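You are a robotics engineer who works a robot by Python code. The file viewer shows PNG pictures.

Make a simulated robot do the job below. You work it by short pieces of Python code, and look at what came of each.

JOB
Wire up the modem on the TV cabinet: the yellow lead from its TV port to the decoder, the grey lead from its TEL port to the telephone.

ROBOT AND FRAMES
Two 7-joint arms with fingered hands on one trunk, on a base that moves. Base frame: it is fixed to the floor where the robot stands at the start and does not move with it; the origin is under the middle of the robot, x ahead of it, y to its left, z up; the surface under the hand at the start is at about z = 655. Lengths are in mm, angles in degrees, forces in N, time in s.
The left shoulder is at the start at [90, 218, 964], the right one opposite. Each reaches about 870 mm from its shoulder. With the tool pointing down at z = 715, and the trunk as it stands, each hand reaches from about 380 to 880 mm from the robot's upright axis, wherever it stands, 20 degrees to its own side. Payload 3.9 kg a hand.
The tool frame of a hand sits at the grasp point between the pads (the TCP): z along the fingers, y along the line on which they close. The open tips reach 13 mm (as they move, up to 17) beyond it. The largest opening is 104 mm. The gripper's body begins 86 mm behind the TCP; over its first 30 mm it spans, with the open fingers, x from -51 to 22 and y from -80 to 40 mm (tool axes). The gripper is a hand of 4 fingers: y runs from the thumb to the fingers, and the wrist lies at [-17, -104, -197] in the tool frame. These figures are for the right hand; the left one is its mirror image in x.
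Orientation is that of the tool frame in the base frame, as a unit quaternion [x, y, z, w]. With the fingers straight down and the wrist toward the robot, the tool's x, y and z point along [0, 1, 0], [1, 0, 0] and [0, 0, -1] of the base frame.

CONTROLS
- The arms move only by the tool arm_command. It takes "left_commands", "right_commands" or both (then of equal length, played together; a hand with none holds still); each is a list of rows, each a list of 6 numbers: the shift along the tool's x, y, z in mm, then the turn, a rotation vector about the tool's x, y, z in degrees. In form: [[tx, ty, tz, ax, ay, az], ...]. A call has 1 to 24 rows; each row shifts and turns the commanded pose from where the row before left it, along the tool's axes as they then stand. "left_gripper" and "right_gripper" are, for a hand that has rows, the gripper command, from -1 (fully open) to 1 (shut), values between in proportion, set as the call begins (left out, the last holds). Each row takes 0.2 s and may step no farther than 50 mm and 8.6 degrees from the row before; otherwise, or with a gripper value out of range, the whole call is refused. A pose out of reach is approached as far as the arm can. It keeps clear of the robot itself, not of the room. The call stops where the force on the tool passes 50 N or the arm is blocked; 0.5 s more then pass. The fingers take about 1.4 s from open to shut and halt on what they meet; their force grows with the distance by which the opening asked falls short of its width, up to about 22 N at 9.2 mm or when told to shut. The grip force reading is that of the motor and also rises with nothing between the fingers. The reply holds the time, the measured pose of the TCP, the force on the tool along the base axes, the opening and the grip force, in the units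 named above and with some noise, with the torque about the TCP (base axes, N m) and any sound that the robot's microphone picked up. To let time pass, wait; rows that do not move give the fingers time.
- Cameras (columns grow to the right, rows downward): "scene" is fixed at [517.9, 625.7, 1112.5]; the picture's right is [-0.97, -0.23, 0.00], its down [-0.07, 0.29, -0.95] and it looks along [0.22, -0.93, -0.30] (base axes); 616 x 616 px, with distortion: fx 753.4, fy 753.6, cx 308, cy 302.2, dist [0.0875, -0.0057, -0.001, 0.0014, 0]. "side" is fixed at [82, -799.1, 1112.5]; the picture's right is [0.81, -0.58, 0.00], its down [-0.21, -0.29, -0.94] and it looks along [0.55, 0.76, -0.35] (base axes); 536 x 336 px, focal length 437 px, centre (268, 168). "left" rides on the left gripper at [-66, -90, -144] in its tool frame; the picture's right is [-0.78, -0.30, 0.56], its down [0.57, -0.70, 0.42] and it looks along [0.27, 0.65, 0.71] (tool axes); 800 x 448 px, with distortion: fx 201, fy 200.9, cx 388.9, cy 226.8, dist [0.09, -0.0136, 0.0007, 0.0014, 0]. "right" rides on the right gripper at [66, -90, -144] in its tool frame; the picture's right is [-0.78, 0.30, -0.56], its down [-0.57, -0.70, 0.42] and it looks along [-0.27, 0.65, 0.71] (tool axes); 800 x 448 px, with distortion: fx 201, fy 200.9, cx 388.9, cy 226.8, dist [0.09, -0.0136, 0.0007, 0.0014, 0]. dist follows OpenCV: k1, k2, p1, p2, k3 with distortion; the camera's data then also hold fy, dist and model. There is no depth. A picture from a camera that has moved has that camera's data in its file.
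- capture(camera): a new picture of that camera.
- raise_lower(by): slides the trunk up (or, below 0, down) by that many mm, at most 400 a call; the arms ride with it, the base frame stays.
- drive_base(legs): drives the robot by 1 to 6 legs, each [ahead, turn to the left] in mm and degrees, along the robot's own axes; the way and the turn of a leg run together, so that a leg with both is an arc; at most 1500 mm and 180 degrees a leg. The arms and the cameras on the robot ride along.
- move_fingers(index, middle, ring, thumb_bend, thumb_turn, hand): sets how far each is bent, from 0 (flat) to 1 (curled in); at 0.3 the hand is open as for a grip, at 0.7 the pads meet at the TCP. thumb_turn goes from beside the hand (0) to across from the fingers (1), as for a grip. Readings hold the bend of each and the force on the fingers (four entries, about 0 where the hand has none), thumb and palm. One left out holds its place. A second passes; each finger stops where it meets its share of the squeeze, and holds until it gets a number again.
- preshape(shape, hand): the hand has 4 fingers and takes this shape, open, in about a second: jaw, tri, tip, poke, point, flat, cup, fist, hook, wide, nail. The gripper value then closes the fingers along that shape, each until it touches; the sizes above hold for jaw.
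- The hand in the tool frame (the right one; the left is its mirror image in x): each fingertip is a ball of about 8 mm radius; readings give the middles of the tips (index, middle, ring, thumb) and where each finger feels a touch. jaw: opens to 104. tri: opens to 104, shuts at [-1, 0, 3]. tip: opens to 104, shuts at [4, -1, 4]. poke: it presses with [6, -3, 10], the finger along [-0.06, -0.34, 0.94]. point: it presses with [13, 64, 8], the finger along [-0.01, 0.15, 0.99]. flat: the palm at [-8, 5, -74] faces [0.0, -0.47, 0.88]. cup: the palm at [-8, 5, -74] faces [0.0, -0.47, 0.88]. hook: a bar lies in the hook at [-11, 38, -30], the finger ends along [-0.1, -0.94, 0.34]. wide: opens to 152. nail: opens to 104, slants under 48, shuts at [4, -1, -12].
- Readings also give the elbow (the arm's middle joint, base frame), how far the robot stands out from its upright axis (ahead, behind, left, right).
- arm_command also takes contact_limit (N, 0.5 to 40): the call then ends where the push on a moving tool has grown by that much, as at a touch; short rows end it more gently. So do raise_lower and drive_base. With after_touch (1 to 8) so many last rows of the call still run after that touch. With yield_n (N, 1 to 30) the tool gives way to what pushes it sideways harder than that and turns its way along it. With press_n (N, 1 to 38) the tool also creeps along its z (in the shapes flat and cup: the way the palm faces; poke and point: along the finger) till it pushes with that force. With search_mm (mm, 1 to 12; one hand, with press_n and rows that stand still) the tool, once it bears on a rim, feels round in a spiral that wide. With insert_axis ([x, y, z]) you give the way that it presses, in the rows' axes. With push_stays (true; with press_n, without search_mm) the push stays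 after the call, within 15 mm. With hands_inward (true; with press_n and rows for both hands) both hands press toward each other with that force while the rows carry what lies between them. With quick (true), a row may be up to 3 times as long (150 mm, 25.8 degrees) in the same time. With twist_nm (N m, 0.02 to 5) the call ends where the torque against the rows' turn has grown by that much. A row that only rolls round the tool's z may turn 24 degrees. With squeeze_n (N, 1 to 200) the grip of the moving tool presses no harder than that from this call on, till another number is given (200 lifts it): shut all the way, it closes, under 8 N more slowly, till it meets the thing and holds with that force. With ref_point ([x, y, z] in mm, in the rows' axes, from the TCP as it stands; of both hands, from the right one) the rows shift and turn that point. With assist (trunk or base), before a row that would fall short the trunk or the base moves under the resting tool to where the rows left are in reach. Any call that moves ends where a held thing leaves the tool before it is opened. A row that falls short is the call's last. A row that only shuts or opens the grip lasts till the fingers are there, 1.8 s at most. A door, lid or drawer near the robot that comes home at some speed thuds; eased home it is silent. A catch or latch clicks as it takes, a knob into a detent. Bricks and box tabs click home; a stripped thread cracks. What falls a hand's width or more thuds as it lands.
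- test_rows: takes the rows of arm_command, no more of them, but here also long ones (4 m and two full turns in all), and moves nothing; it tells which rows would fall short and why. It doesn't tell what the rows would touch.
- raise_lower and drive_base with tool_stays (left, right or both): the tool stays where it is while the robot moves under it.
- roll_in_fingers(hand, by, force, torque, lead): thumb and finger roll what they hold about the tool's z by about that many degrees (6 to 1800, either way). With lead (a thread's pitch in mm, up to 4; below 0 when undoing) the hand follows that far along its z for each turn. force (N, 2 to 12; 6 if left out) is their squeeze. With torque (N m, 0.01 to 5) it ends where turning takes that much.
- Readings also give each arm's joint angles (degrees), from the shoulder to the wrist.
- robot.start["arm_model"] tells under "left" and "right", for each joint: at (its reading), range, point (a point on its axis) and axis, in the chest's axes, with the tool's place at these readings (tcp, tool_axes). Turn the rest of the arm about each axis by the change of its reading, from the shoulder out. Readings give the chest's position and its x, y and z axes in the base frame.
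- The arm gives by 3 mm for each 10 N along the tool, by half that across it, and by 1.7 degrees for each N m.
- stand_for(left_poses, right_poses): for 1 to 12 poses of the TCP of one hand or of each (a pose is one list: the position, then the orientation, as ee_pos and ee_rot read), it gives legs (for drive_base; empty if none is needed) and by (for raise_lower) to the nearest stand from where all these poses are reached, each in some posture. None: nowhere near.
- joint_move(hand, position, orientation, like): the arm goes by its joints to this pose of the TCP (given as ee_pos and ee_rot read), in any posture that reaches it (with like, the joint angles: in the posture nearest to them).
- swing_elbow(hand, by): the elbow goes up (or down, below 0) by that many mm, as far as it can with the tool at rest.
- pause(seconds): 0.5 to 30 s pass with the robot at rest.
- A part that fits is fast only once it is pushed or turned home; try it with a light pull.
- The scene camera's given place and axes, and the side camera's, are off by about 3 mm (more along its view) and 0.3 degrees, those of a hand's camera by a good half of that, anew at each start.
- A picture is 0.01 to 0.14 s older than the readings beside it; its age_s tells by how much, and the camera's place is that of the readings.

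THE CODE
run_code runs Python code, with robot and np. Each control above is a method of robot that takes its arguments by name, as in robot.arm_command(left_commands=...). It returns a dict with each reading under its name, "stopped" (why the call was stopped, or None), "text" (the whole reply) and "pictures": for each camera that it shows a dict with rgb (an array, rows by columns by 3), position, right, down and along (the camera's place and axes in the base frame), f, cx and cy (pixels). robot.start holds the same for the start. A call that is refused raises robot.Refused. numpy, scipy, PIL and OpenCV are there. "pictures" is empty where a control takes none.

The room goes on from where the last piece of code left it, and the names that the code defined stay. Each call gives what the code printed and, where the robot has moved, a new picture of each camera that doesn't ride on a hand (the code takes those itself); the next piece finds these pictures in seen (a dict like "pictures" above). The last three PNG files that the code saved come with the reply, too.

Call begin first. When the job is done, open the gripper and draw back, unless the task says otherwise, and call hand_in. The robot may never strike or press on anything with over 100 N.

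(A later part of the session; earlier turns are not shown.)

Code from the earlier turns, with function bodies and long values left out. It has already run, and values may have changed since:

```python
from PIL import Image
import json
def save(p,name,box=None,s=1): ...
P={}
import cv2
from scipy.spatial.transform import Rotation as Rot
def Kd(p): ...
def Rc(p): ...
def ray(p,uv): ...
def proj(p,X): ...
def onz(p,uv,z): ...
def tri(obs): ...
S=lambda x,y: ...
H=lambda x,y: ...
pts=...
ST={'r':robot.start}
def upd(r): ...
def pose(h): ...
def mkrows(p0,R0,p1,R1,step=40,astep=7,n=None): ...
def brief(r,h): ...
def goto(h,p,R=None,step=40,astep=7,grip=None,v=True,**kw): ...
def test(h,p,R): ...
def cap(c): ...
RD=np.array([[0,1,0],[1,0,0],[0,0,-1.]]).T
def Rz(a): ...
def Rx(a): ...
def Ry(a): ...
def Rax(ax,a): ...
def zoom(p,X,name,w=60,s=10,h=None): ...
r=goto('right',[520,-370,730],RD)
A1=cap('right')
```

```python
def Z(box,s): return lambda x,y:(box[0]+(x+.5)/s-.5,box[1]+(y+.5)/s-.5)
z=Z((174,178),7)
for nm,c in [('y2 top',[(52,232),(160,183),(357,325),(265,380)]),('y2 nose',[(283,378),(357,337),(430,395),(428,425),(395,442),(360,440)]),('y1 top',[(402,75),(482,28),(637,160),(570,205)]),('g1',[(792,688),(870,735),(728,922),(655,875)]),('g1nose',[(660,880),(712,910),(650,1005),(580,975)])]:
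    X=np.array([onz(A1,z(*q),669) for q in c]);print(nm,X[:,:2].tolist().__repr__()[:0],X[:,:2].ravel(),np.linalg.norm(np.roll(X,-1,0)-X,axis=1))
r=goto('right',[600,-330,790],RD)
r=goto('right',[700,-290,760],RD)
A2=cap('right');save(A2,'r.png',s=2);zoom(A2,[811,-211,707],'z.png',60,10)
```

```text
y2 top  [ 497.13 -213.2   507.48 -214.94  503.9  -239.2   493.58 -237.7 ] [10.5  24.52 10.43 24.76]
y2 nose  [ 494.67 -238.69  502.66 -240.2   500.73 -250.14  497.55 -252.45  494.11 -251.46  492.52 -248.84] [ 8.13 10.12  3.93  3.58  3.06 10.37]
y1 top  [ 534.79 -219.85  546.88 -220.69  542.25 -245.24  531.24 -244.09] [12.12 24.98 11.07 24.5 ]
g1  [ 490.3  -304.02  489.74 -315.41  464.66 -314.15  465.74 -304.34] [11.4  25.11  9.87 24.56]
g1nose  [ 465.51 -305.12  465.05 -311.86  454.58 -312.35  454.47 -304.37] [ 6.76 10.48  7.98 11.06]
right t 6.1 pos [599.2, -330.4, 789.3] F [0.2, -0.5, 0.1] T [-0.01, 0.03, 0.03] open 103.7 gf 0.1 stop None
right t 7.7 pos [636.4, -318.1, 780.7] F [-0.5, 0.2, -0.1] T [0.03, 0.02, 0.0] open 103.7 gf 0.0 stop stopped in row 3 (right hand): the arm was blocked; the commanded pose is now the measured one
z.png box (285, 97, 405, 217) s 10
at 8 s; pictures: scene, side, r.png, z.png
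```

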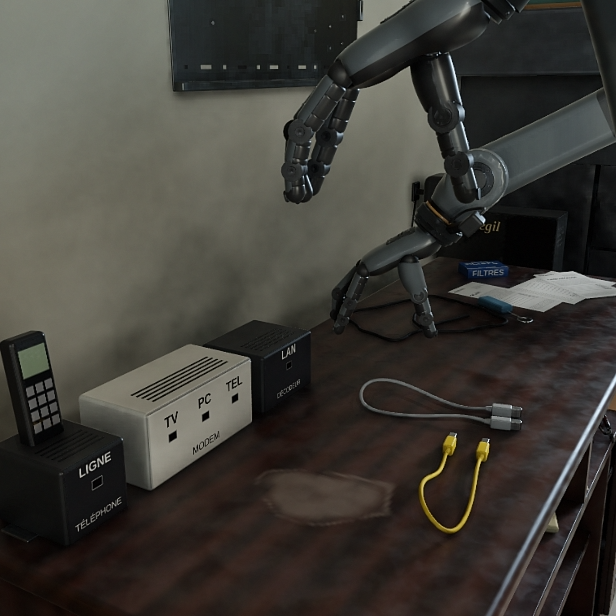

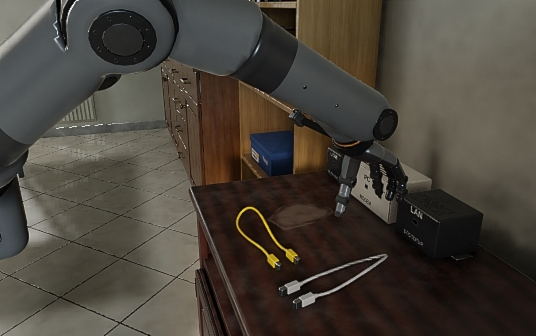

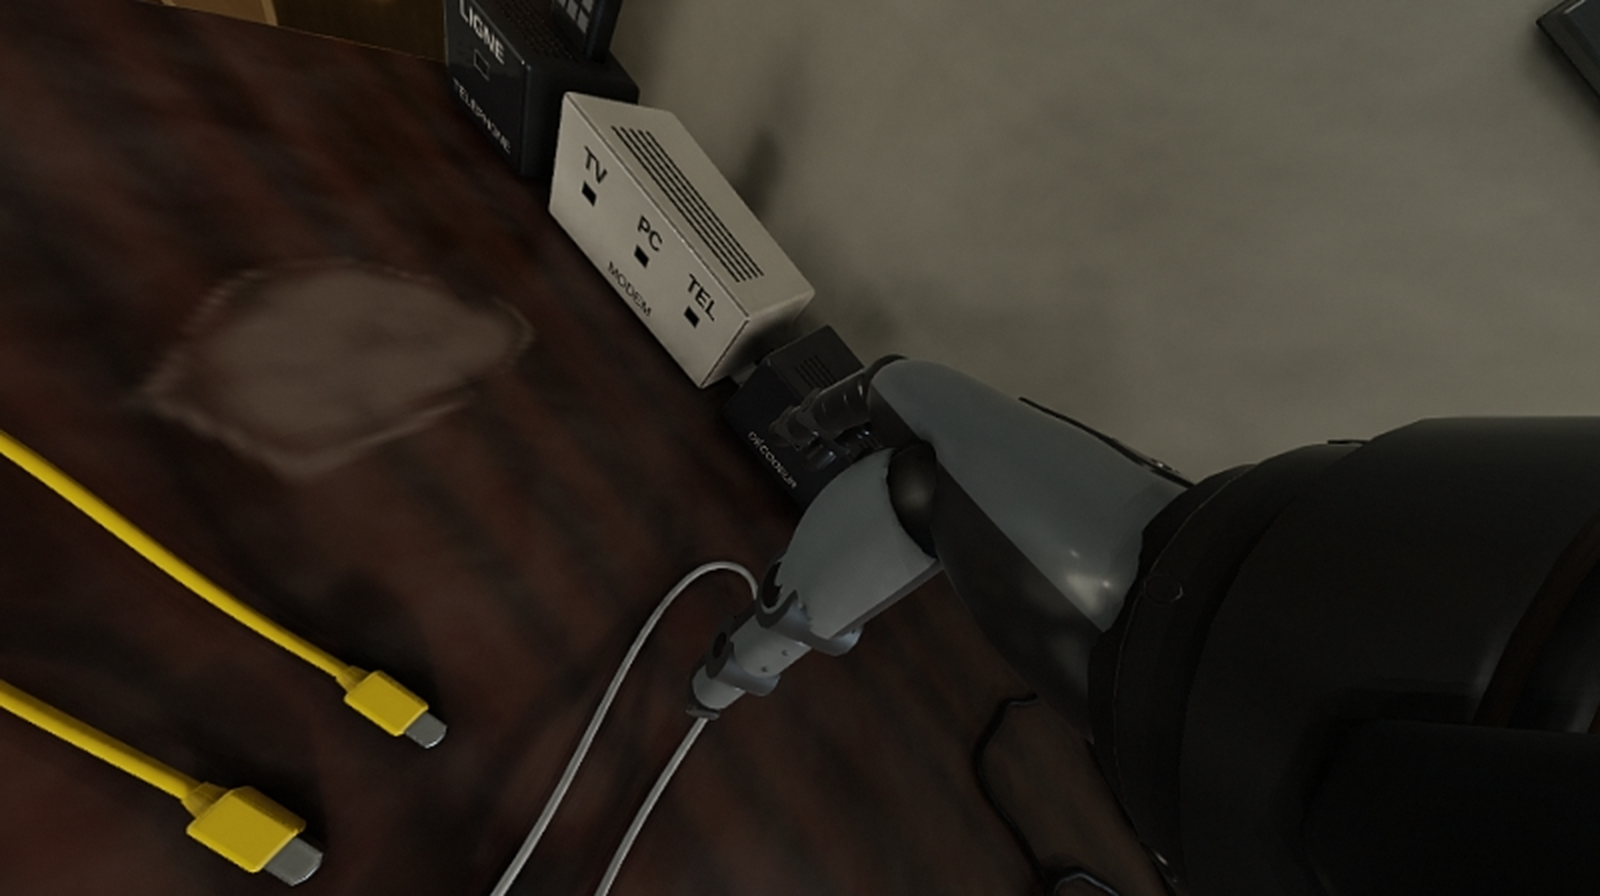

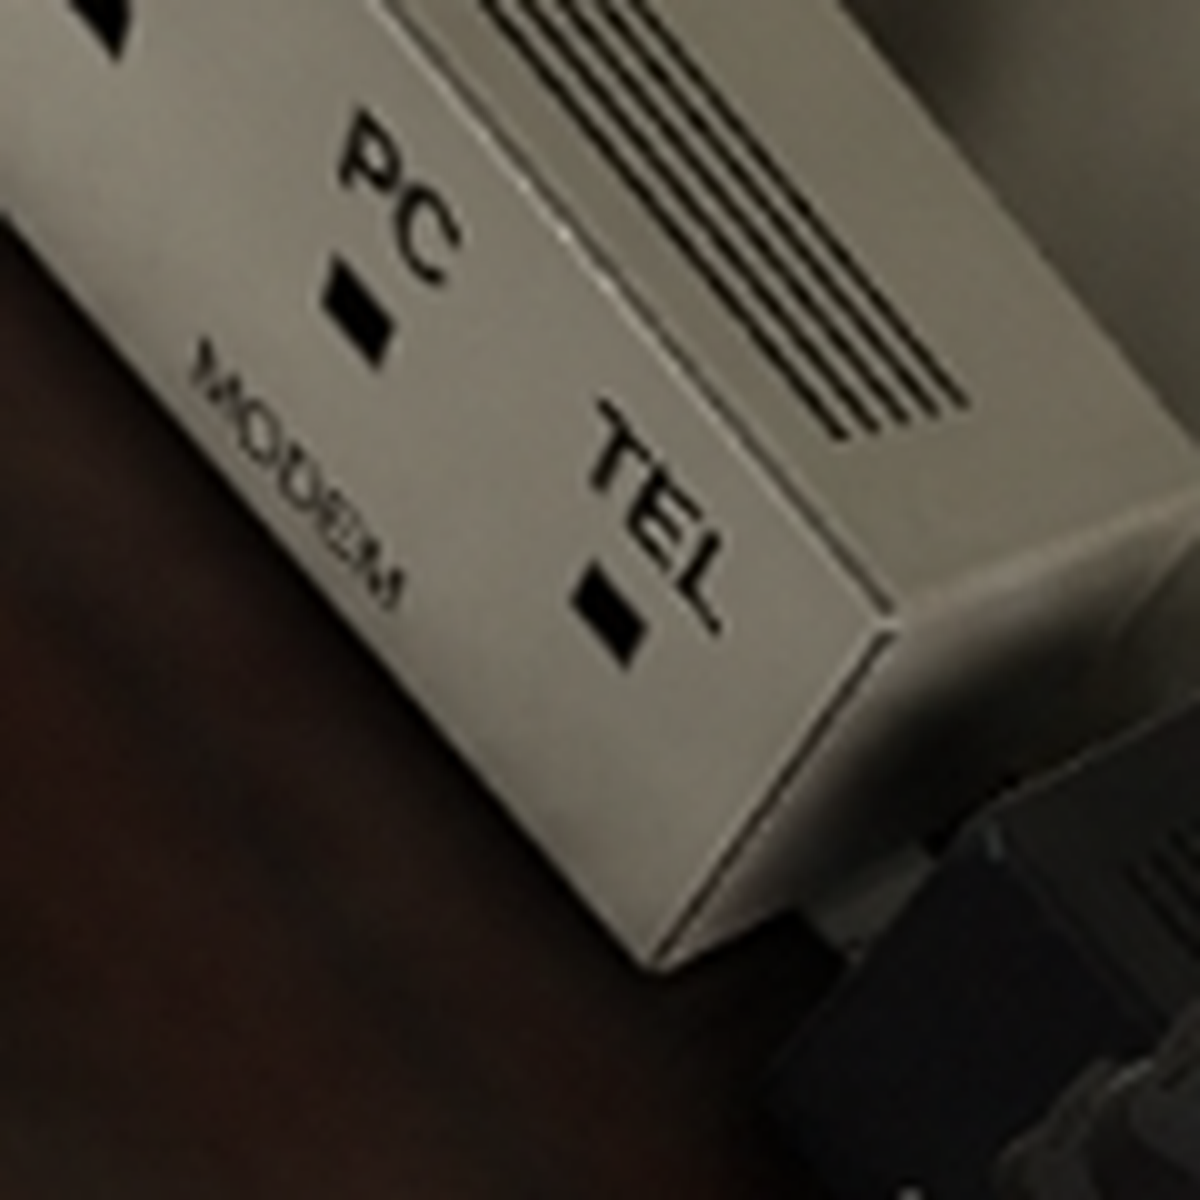

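```python
print(r['text'])
N=np.array([0.9538,-0.3005,0]);T=np.array([0.3005,0.9538,0]);UP=np.array([0,0,1.])
def onplane(p,uv,X0,n):
    o,v=ray(p,uv);return o+v*((X0-o)@n)/(v@n)
z=Z((285,97),10)
X0=np.array([828.85,-154.22,706.9])
for nm,c in [('PC',[(340,256),(397,323),(378,372),(320,302)]),('TEL',[(593,556),(650,625),(628,672),(570,601)])]:
    X=np.array([onplane(A2,z(*q),X0,N) for q in c]);print(nm,np.c_[X@T,X[:,2]])
test('right',[700,-290,760],RD)
```

```text
clock: 7.7
left_ee_pos: [593.5, 65.3, 1024.0]
left_ee_rot: [0.707, 0.707, 0.0, 0.0]
left_force: [-0.2, 0.7, -0.8]
left_torque: [-0.02, 0.01, -0.03]
left_opening: 103.8
left_grip_force: 0.0
left_shape: jaw
left_bend: [0.3, 0.3, 0.3, 0.3, 0.98]
left_finger forces: [0.0, 0.1, 0.1, 0.1, 0.0, 0.1]
left_fingertips: [[-11.7, 59.5, 3.4], [11.3, 59.5, 3.5], [35.0, 59.8, -0.3], [0.1, -59.2, 1.3]]
left_joint angles: [84.7, 37.4, -32.4, 97.1, 56.6, -114.6, 56.9]
left_elbow: [366.7, 299.9, 972.3]
right_ee_pos: [636.4, -318.1, 780.7]
right_ee_rot: [0.692, 0.721, 0.016, -0.006]
right_force: [-0.5, 0.2, -0.1]
right_torque: [0.03, 0.02, 0.0]
right_opening: 103.7
right_grip_force: 0.0
right_shape: jaw
right_bend: [0.3, 0.3, 0.3, 0.3, 0.98]
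right_finger forces: [0.0, 0.0, 0.1, 0.1, 0.0, 0.0]
right_fingertips: [[11.5, 59.2, 2.4], [-11.3, 60.0, 4.1], [-34.3, 59.3, -0.2], [0.2, -60.2, 0.4]]
right_joint angles: [-46.0, 147.8, 19.9, 84.3, -30.2, 24.1, 173.6]
right_elbow: [215.7, -390.6, 1109.9]
right hand out of reach, approached as far as the arm can: row 3 (row 3: joint 1, 2 at its end (1 is at the shoulder); short by 33.0 mm and 0.0 degrees)
right joints allow a turn about the tool's z of: [0.0, -40.0]
trunk travel left (down, up): [-382.0, 558.0]
robot x, y, heading: [1.2, -4.3, 0.1]
stands out: [714.0, 235.0, 374.0, 468.0]
chest position: [0.3, 0.4, 929.7]
chest axes: [[1.0, 0.0, -0.0002], [0.0, 1.0, 0.0], [0.0002, 0.0, 1.0]]
stops so far: 1
stopped in row 3 (right hand): the arm was blocked; the commanded pose is now the measured one
PC [[107.52 711.51]
 [ 94.54 711.65]
 [ 94.65 701.92]
 [108.27 702.07]]
TEL [[ 48.82 711.74]
 [ 35.16 711.58]
 [ 34.47 701.47]
 [ 48.76 701.79]]
right hand would fall short: row 1, 2, 3, 4, 5, 6, 7, 8, 9, 10, 11, 12 (row 1: joint 2, 7 at its end (1 is at the shoulder); short by 6.0 mm and 0.0 degrees; another posture of the arm reaches the last pose; with assist the robot looks for a place from which the rows are in reach)
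right fingertips at the last pose, as now bent (base frame): [[759.0, -278.0, 757.0], [760.0, -301.0, 756.0], [760.0, -325.0, 760.0], [640.0, -289.0, 759.0]]
at 8 s; pictures: scene, side
```

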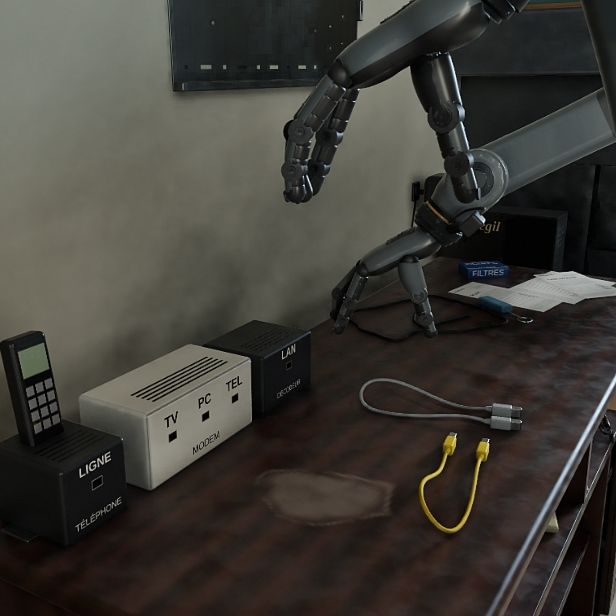

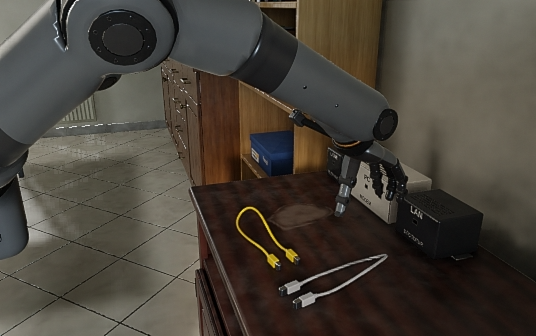

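```python
from scipy.optimize import least_squares
AM=robot.start['arm_model']
def fk(h,q,full=False):
    m=AM[h];R=np.eye(3);t=np.zeros(3);pts=[]
    for i in range(7):
        a=np.array(m['axis'][i]);a=a/np.linalg.norm(a);p=np.array(m['point'][i])
        pts.append(R@p+t)
        Ri=Rot.from_rotvec(a*np.radians(q[i]-m['at'][i])).as_matrix()
        t=R@(p-Ri@p)+t;R=R@Ri
    tcp=R@np.array(m['tcp'])+t;Rt=R@np.array(m['tool_axes']).T
    return (tcp,Rt,np.array(pts)) if full else (tcp,Rt)
def chest():
    r=ST['r'];return np.array(r['chest position']),np.array(r['chest axes']).T
c,Rch=chest()
p,R=fk('right',ST['r']['right_joint angles']);print(c+Rch@p,pose('right')[0],np.degrees(Rot.from_matrix((Rch@R).T@pose('right')[1]).as_rotvec()))
NT=lambda X:np.array([np.array(X)@N,np.array(X)@T,np.array(X)[2]])
W=lambda n,t,z:n*N+t*T+z*UP
for uv in [(886,742),(1590,755),(833,430)]: print('edge',NT(onz(P['left'],H(*uv),655)))
for uv in [(0,262),(350,610),(600,860),(10,140),(1045,760)]: print('edge',NT(onz(P['right'],H(*uv),655)))
print('tv corner',*[NT(tri([(P['scene'],(174,91)),(P['right'],H(976,190))])[0])])
print('shelf front edge', [NT(onplane(P['side'],(200+470/5,100+y/5),W(0,t,0),T)) for y in [100] for t in (450,500,550,600)])
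o,v=ray(P['side'],(200+470/5,100+100/5))
for uv in [(333,10),(358,148)]:
    o2,v2=ray(P['right'],H(*uv))
    s=np.linalg.solve(np.c_[v[:2],-v2[:2]],(o2-o)[:2]);print('shelf edge',NT(o+v*s[0]))
print('handset top',NT(tri([(P['scene'],S(70,110)),(P['left'],H(820,295)),(P['right'],H(568,62))])[0]))
for k,(a,b,c_) in pts.items(): print(k,NT(tri([(P['scene'],S(*a)),(P['left'],H(*b)),(P['right'],H(*c_))])[0]))
```

```text
[ 637.04 -317.    781.49] [ 636.4 -318.1  780.7] [ 0.05 -0.03  0.01]
edge [457.37 356.48 655.  ]
edge [456.09 -55.48 655.  ]
edge [869.34 359.9  655.  ]
edge [453.11 245.06 655.  ]
edge [ 446.19 -113.95  655.  ]
edge [ 450.22 -417.85  655.  ]
edge [508.32 359.17 655.  ]
edge [ 950.54 -990.98  655.  ]
tv corner [1087.32 -169.75 1069.93]
shelf front edge [array([790.3 , 450.02, 786.13]), array([810.17, 500.02, 772.38]), array([830.04, 550.02, 758.64]), array([849.91, 600.02, 744.9 ])]
shelf edge [805.54 488.37 775.58]
shelf edge [811.92 504.4  771.18]
handset top [924.28 273.95 848.44]
LIGNE [837.34 276.87 707.56]
TV [837.66 161.46 706.53]
PC [836.9  101.97 706.88]
TEL [836.98  41.95 706.83]
LAN [837.33 -87.53 706.72]
y1tip [589.35 -83.91 666.77]
y2tip [550.09 -90.71 666.21]
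y1back [583.84 -46.4  660.13]
y2back [544.3  -52.98 660.56]
modemTL [838.81 198.02 749.27]
modemTR [838.63   2.54 746.42]
modemBL [839.36 200.39 656.81]
modemBR [838.51   3.89 657.  ]
at 8 s; pictures: none, as the robot has not moved
```

```python
def hold(h,n=1,grip=None,**kw):
    a={h+'_commands':[[0]*6]*n}
    if grip is not None:a[h+'_gripper']=grip
    return upd(robot.arm_command(**a,**kw))
ims=[]
for sh in ['tip','nail','tri']:
    r=upd(robot.preshape(shape=sh,hand='left'))
    for g in [0,0.4,0.6,0.75]:
        r=hold('left',1,g)
        print(sh,g,r['left_opening'],r['left_bend'],r['left_fingertips'])
    p=cap('scene');q=cap('left')
    a=Image.fromarray(p['rgb']).crop((270,0,530,240)).resize((650,600),Image.LANCZOS)
    b=Image.fromarray(q['rgb']).crop((270,160,470,345)).resize((650,600),Image.LANCZOS)
    im=Image.new('RGB',(1300,600));im.paste(a,(0,0));im.paste(b,(650,0));im.save(sh+'.png')
```

```text
tip 0 51.5 [0.51, 0.93, 0.95, 0.51, 1.0] [[-10.1, 32.3, 4.6], [10.7, -3.0, -46.7], [30.3, -7.4, -54.0], [0.0, -34.5, 3.2]]
tip 0.4 29.2 [0.59, 0.93, 0.95, 0.59, 1.0] [[-8.2, 22.3, 3.7], [10.7, -3.0, -46.7], [30.3, -7.4, -54.0], [-0.4, -23.8, 3.6]]
tip 0.6 19.0 [0.63, 0.93, 0.95, 0.63, 1.0] [[-7.8, 17.2, 4.1], [10.7, -3.0, -46.7], [30.3, -7.4, -54.0], [0.4, -18.2, 2.5]]
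tip 0.75 12.2 [0.69, 0.94, 0.96, 0.65, 1.0] [[-8.0, 9.8, 3.5], [10.8, -3.1, -46.8], [29.9, -7.6, -55.2], [-0.2, -11.8, 1.8]]
nail 0 51.7 [0.58, 0.93, 0.95, 0.4, 1.0] [[-10.7, 32.0, -8.1], [10.7, -3.7, -46.2], [29.8, -6.8, -54.0], [-0.6, -33.5, -11.1]]
nail 0.4 30.0 [0.7, 0.93, 0.95, 0.5, 1.0] [[-8.9, 21.9, -12.1], [10.7, -3.7, -46.2], [29.8, -6.8, -54.0], [-0.5, -24.1, -13.0]]
nail 0.6 21.5 [0.73, 0.93, 0.95, 0.5, 1.0] [[-10.0, 15.6, -12.3], [10.7, -3.7, -46.2], [29.5, -7.3, -55.4], [-1.0, -19.6, -12.8]]
nail 0.75 12.7 [0.74, 0.93, 0.95, 0.5, 1.0] [[-7.8, 13.6, -12.3], [11.1, -3.1, -45.6], [29.8, -6.8, -54.0], [-1.0, -15.1, -14.3]]
tri 0 50.0 [0.5, 0.51, 0.95, 0.5, 1.0] [[-11.1, 33.0, 4.5], [11.2, 33.0, 3.1], [29.8, -6.8, -54.0], [0.5, -32.9, 3.0]]
tri 0.4 31.9 [0.59, 0.59, 0.95, 0.57, 1.0] [[-8.7, 23.6, 4.3], [11.2, 22.6, 4.0], [29.8, -6.8, -54.0], [0.0, -24.6, 3.4]]
tri 0.6 17.9 [0.64, 0.64, 0.96, 0.63, 1.0] [[-7.6, 16.1, 3.8], [11.2, 16.5, 3.7], [31.1, -6.3, -54.9], [0.0, -15.6, 1.6]]
tri 0.75 12.8 [0.65, 0.66, 0.95, 0.65, 1.0] [[-8.1, 13.9, 4.6], [11.2, 13.1, 3.8], [30.0, -6.9, -54.6], [0.1, -14.0, 2.5]]
at 26 s; pictures: scene, side, tip.png, nail.png, tri.png
```

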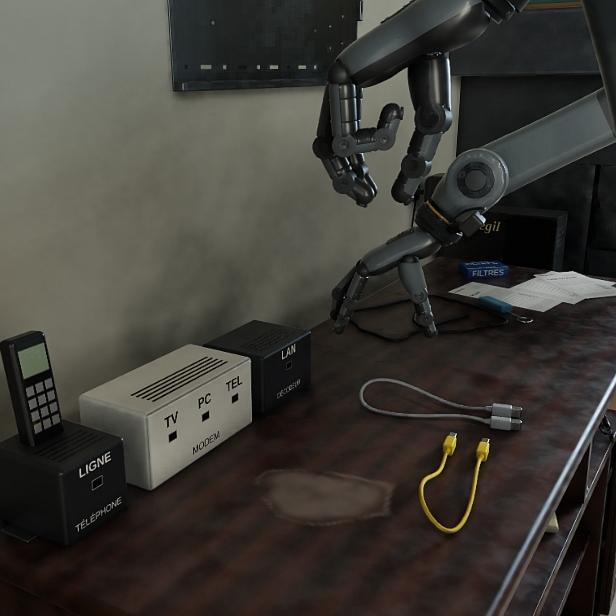

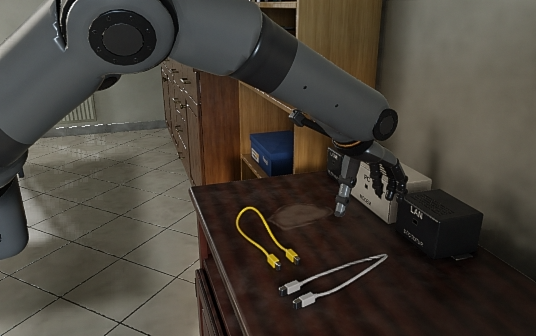

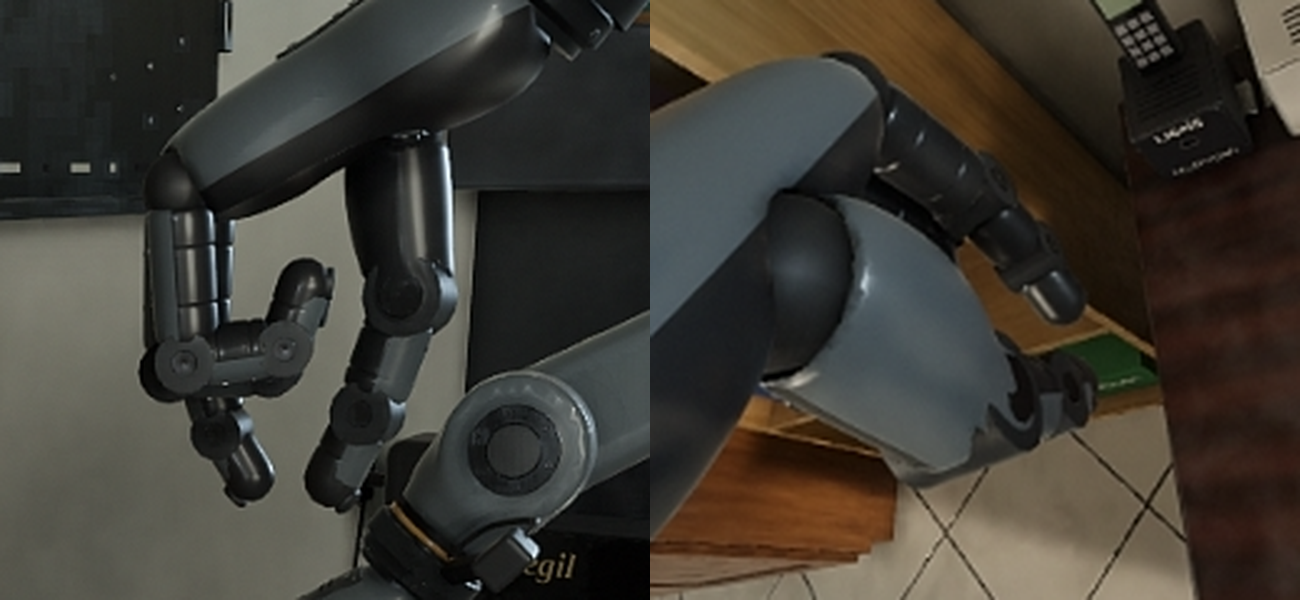

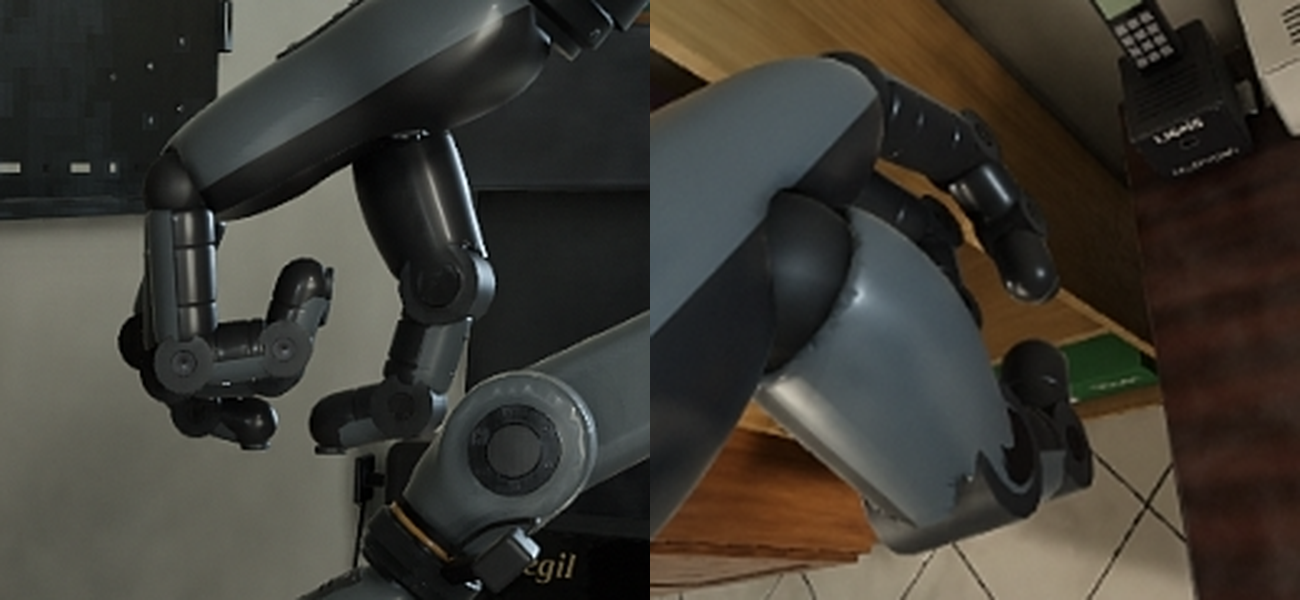

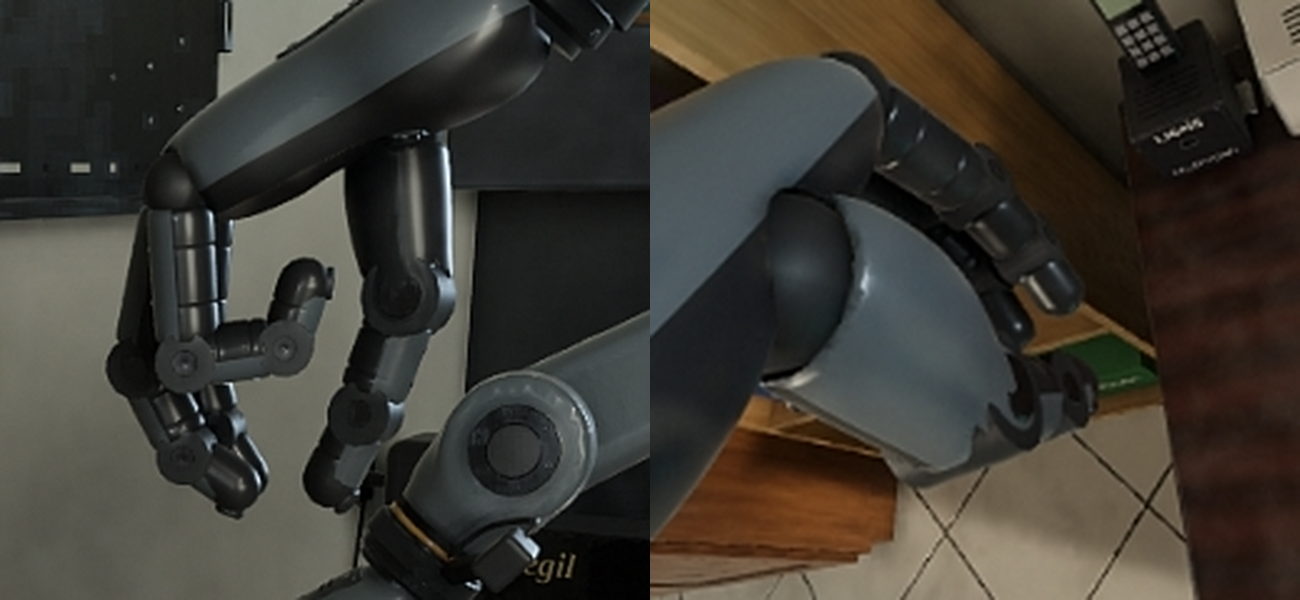

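```python
for uv in [(218,790),(190,735),(100,715),(215,830),(150,880),(18,855)]:
    print(uv,[onz(P['right'],H(*uv),z)[:2] for z in (50,150,250)])
def fkJ(h,q):
    m=AM[h];R=np.eye(3);t=np.zeros(3);pts=[];axs=[]
    for i in range(7):
        a=m['_a'][i];p=m['_p'][i]
        pts.append(R@p+t);axs.append(R@a)
        th=np.radians(q[i]-m['at'][i]);K=m['_K'][i]
        Ri=np.eye(3)+np.sin(th)*K+(1-np.cos(th))*K@K
        t=R@(p-Ri@p)+t;R=R@Ri
    tcp=R@m['_t']+t;Rt=R@m['_R']
    pts=np.array(pts);axs=np.array(axs)
    J=np.r_[np.cross(axs,tcp-pts).T,axs.T*200]*np.pi/180
    return tcp,Rt,J,pts
for h in AM:
    m=AM[h];m['_a']=[np.array(a)/np.linalg.norm(a) for a in m['axis']];m['_p']=np.array(m['point']);m['_t']=np.array(m['tcp'])
    U,_,V=np.linalg.svd(np.array(m['tool_axes']).T);m['_R']=U@V
    m['_K']=[np.array([[0,-a[2],a[1]],[a[2],0,-a[0]],[-a[1],a[0],0]]) for a in m['_a']]
LO=np.array(AM['left']['range'])[:,0];HI=np.array(AM['left']['range'])[:,1];MID=(LO+HI)/2;HR=(HI-LO)/2
def ik(h,p,R,q0,ch=None,it=80,ns=1.):
    c,Rch=ch or chest();pc=Rch.T@(np.array(p)-c);Rc_=Rch.T@R;q=np.array(q0,float)
    for i in range(it):
        t,Rt,J,pts=fkJ(h,q)
        e=np.r_[pc-t,200*Rot.from_matrix(Rc_@Rt.T).as_rotvec()]
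        Jp=J.T@np.linalg.inv(J@J.T+0.05*np.eye(6))
        dq=Jp@e
        if i<it-10:
            g=-((q-MID)/HR)**5*15*ns;dq+=g-np.linalg.pinv(J)@J@g
        s=np.abs(dq).max()
        if s>20:dq*=20/s
        q=np.clip(q+dq,LO,HI)
    t,Rt,J,pts=fkJ(h,q);e=np.r_[pc-t,200*Rot.from_matrix(Rc_@Rt.T).as_rotvec()]
    return q,np.linalg.norm(e),np.minimum(q-LO,HI-q).min(),c+Rch@pts[3]
rng=np.random.default_rng(0)
def iks(h,p,R,ch=None,n=16,v=True):
    out=[]
    for i in range(n):
        q,e,m,el=ik(h,p,R,MID+HR*rng.uniform(-.8,.8,7),ch)
        if e<1 and not any(np.abs(q-o[0]).max()<25 for o in out):out.append((q,m,el))
    out.sort(key=lambda o:-o[1])
    if v:
        for q,m,el in out[:4]:print('  ',q.round(),'margin',round(m),'elbow NT',NT(el).round())
    return out
def RB(h,d,t):
    d=np.array(d,float);d/=np.linalg.norm(d);t=np.radians(t)
    z=-np.cos(t)*UP+np.sin(t)*d;x=np.cos(t)*d+np.sin(t)*UP
    if h=='left':x=-x
    return np.c_[x,np.cross(z,x),z]
ch=(W(110,95,980),Rz(-17.5))
for h,nm,p,d in [('left','y1',[540,-228,665],[-.15,-.99,0]),('left','TV',W(810,161,707),N),('left','LIGNE',W(810,277,707),N),('left','TEL',W(810,42,707),N),('right','TV',W(810,161,707),N),('right','LAN',W(810,-87,707),N),('right','TEL',W(810,42,707),N),('right','y1',[540,-228,665],[-.15,-.99,0]),('right','g1',[482,-310,665],[-1,0,0])]:
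    print(h,nm);iks(h,p,RB(h,d,30),ch)
```

```text
(218, 790) [array([ 198.74, -172.89]), array([ 212.55, -188.7 ]), array([ 226.36, -204.5 ])]
(190, 735) [array([240.89, -93.77]), array([ 250.93, -116.65]), array([ 260.97, -139.54])]
(100, 715) [array([234.06,   2.07]), array([244.71, -29.39]), array([255.36, -60.85])]
(215, 830) [array([ 163.71, -206.69]), array([ 180.65, -219.48]), array([ 197.59, -232.26])]
(150, 880) [array([ 110.36, -189.7 ]), array([ 132.08, -204.  ]), array([ 153.79, -218.31])]
(18, 855) [array([102.14, -59.36]), array([124.59, -85.32]), array([ 147.04, -111.29])]
left y1
   [ 17.   5. -57. 106. -13. -75.  85.] margin 28 elbow NT [284. 312. 707.]
   [  96.   26. -101.  103. -142.   57.  -38.] margin 22 elbow NT [ 490.  317. 1029.]
   [ 133.    2. -143.  112.   16.  -35. -144.] margin 4 elbow NT [ 411.  167. 1148.]
left TV
   [  96.   19. -106.   51. -108.   83.  -24.] margin 32 elbow NT [ 489.  284. 1018.]
   [ 49. -10. -23.  55. -32. -99. 131.] margin 13 elbow NT [403. 225. 805.]
   [ 46. -16.   2.  71. 127.  96. -74.] margin 7 elbow NT [389. 210. 798.]
left LIGNE
   [  94.   38. -106.   67. -114.   79.  -24.] margin 36 elbow NT [ 481.  379. 1036.]
   [ 38.  -5. -12.  69. -39. -94. 117.] margin 18 elbow NT [381. 265. 769.]
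   [ 37. -12.   9.  85. 128.  90. -87.] margin 11 elbow NT [369. 243. 765.]
left TEL
   [ 78. -13. -69.  26.  28. -95. 156.] margin 10 elbow NT [434. 165. 907.]
   [ 71. -22.  11.  34. 125.  94. -54.] margin 1 elbow NT [423. 156. 895.]
right TV
   [  87.  -16. -100.   20.   64.  -89.  159.] margin 7 elbow NT [425.  48. 929.]
right LAN
   [  94.   38. -106.   67. -114.   79.  -24.] margin 36 elbow NT [ 481. -190. 1036.]
   [ 38.  -5. -11.  69. -39. -93. 117.] margin 18 elbow NT [381. -74. 769.]
   [ 37. -12.   9.  85. 128.  90. -87.] margin 11 elbow NT [368. -53. 765.]
right TEL
   [  96.   16. -106.   48. -108.   84.  -24.] margin 31 elbow NT [ 488.  -82. 1015.]
   [ 50. -10. -25.  52. -30. -99. 133.] margin 13 elbow NT [406. -30. 811.]
   [ 47. -16.   1.  68. 127.  97. -72.] margin 7 elbow NT [392. -16. 803.]
right y1
   [  91.   30. -114.   66.  -64.  102.   46.] margin 13 elbow NT [ 489. -158. 1005.]
   [  91.   32. -104.   87.  117. -102. -112.] margin 13 elbow NT [ 487. -166. 1011.]
right g1
   [ 66.  64. -92.  71. -45.  89.  90.] margin 26 elbow NT [ 398. -334.  962.]
   [ 54.  64. -62.  89. 124. -94. -65.] margin 21 elbow NT [ 381. -343.  934.]
   [101.  -9. 139.  89.  72. 106.  25.] margin 8 elbow NT [ 468.   -7. 1001.]
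at 26 s; pictures: none, as the robot has not moved
```

```python
r=goto('right',[560,-370,860],RD)
r=goto('right',[480,-410,980],RD)
def jm(h,p,R,like):
    q,e,m,el=ik(h,p,R,like);print('ik',q.round(),round(e,1),round(m),el.round())
    r=upd(robot.joint_move(hand=h,position=[float(x) for x in p],orientation=[float(x) for x in Rot.from_matrix(R).as_quat()],like=[float(x) for x in q]));brief(r,h);print(r[h+'_joint angles'],r[h+'_elbow']);return r
try:
    r=jm('right',[560,-330,930],RB('right',[1,0,0],30),[95,38,-106,90,-114,79,-24])
except robot.Refused as e: print(e)
```

```text
right t 27.3 pos [560.6, -368.6, 860.6] F [1.1, -0.2, -0.1] T [-0.01, 0.02, 0.07] open 103.7 gf 0.0 stop None
right t 28.6 pos [480.4, -411.3, 979.8] F [-0.2, -0.2, -0.3] T [0.01, -0.01, 0.01] open 103.7 gf 0.0 stop None
ik [ 115.   90.  -94.  108. -109.   98.  -46.] 0.0 17 [ 194. -456. 1089.]
right t 33.0 pos [560.4, -330.3, 929.5] F [0.7, -1.1, -0.6] T [-0.04, -0.03, -0.01] open 103.7 gf 0.0 stop None
[110.1, 89.9, -88.3, 108.0, -110.5, 99.7, -46.6] [196.8, -458.2, 1081.2]
at 33 s; pictures: scene, side
```

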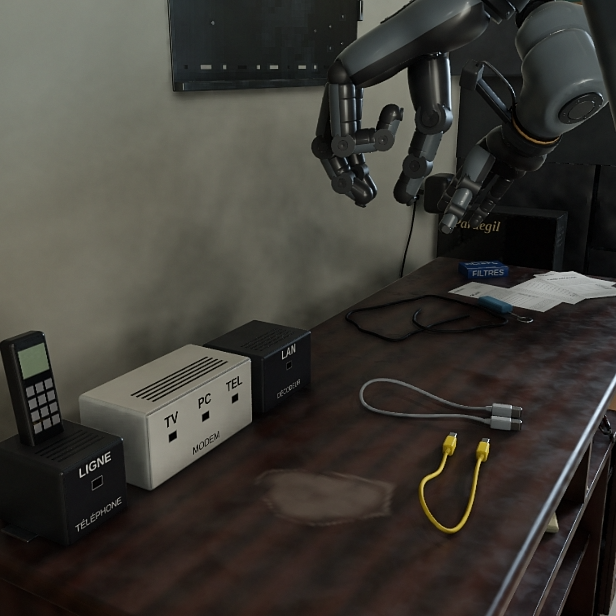

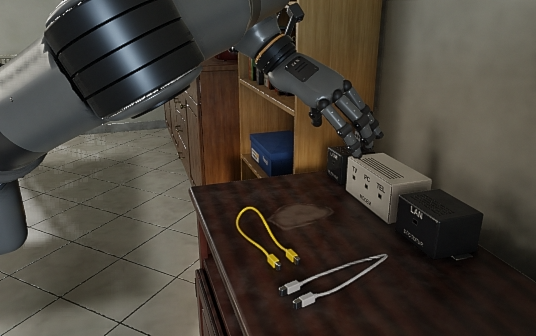

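```python
try:
    r=jm('left',[570,150,930],RB('left',[1,-.5,0],30),[105,70,-95,100,-114,85,-40])
except robot.Refused as e: print(e)
print(r['robot x, y, heading'],r['stands out'],r['chest position'])
```

```text
ik [ 119.   74.  -92.  109. -104.   88.  -49.] 0.0 27 [ 250.  402. 1117.]
left t 38.1 pos [569.4, 150.3, 929.3] F [0.0, 0.3, 0.6] T [0.0, 0.01, 0.01] open 11.7 gf 0.1 stop None
[115.3, 73.9, -88.1, 109.6, -105.4, 89.7, -49.5] [256.9, 405.9, 1108.6]
[1.2, -4.3, 0.1] [597.0, 235.0, 480.0, 535.0] [-0.3, -1.2, 938.1]
at 38 s; pictures: scene, side
```

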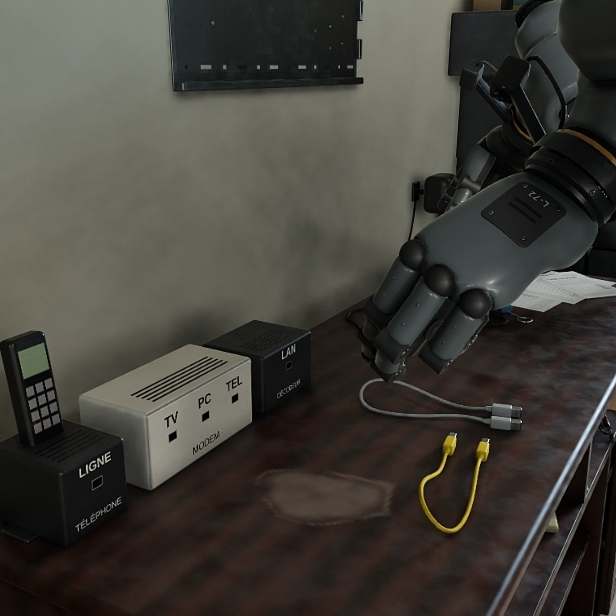

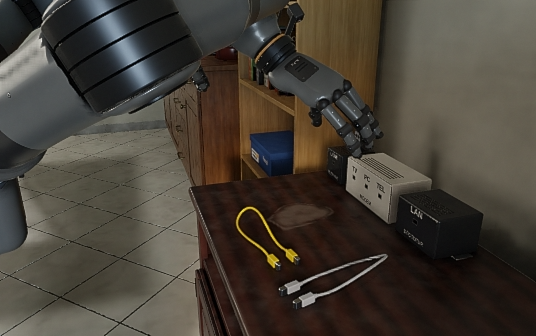

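```python
r=upd(robot.drive_base(legs=[[0,17.5],[105,0],[0,-35]]))
print(r['text']); print(NT(r['chest position']))
B1=cap('right');B2=cap('left');save(B1,'r.png',s=2);save(B2,'l.png',s=2)
```

```text
clock: 42.1
left_ee_pos: [689.6, 4.5, 929.5]
left_ee_rot: [0.36, 0.897, -0.096, 0.238]
left_force: [-0.5, 0.6, -0.4]
left_torque: [0.0, 0.02, -0.01]
left_opening: 11.7
left_grip_force: 0.1
left_shape: tri
left_bend: [0.65, 0.65, 0.95, 0.65, 1.0]
left_finger forces: [0.1, 0.0, 0.0, 0.0, 0.1, 0.0]
left_fingertips: [[-8.1, 13.9, 4.6], [10.9, 14.9, 4.7], [30.0, -6.9, -54.6], [0.2, -15.1, 2.8]]
left_joint angles: [115.2, 73.5, -88.0, 109.3, -105.4, 90.1, -49.3]
left_elbow: [465.5, 339.5, 1108.5]
right_ee_pos: [537.9, -450.0, 930.8]
right_ee_rot: [0.955, -0.146, 0.256, 0.039]
right_force: [-0.2, 0.4, 0.1]
right_torque: [0.01, 0.0, 0.02]
right_opening: 103.7
right_grip_force: 0.0
right_shape: jaw
right_bend: [0.3, 0.3, 0.3, 0.3, 0.98]
right_finger forces: [0.0, 0.0, 0.1, 0.1, 0.0, 0.0]
right_fingertips: [[11.5, 59.2, 2.4], [-11.3, 60.0, 4.1], [-34.3, 59.3, -0.2], [0.2, -60.2, 0.4]]
right_joint angles: [111.7, 90.0, -90.3, 108.1, -110.2, 99.1, -46.3]
right_elbow: [150.9, -463.9, 1084.6]
trunk travel left (down, up): [-391.0, 549.0]
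robot x, y, heading: [103.2, 31.0, -17.3]
stands out: [597.0, 239.0, 479.0, 535.0]
chest position: [101.9, 32.7, 938.2]
chest axes: [[0.9543, -0.2988, -0.0002], [0.2988, 0.9543, -0.0002], [0.0003, 0.0002, 1.0]]
stops so far: 1
[ 87.37  61.81 938.2 ]
at 42 s; pictures: scene, side, r.png, l.png
```

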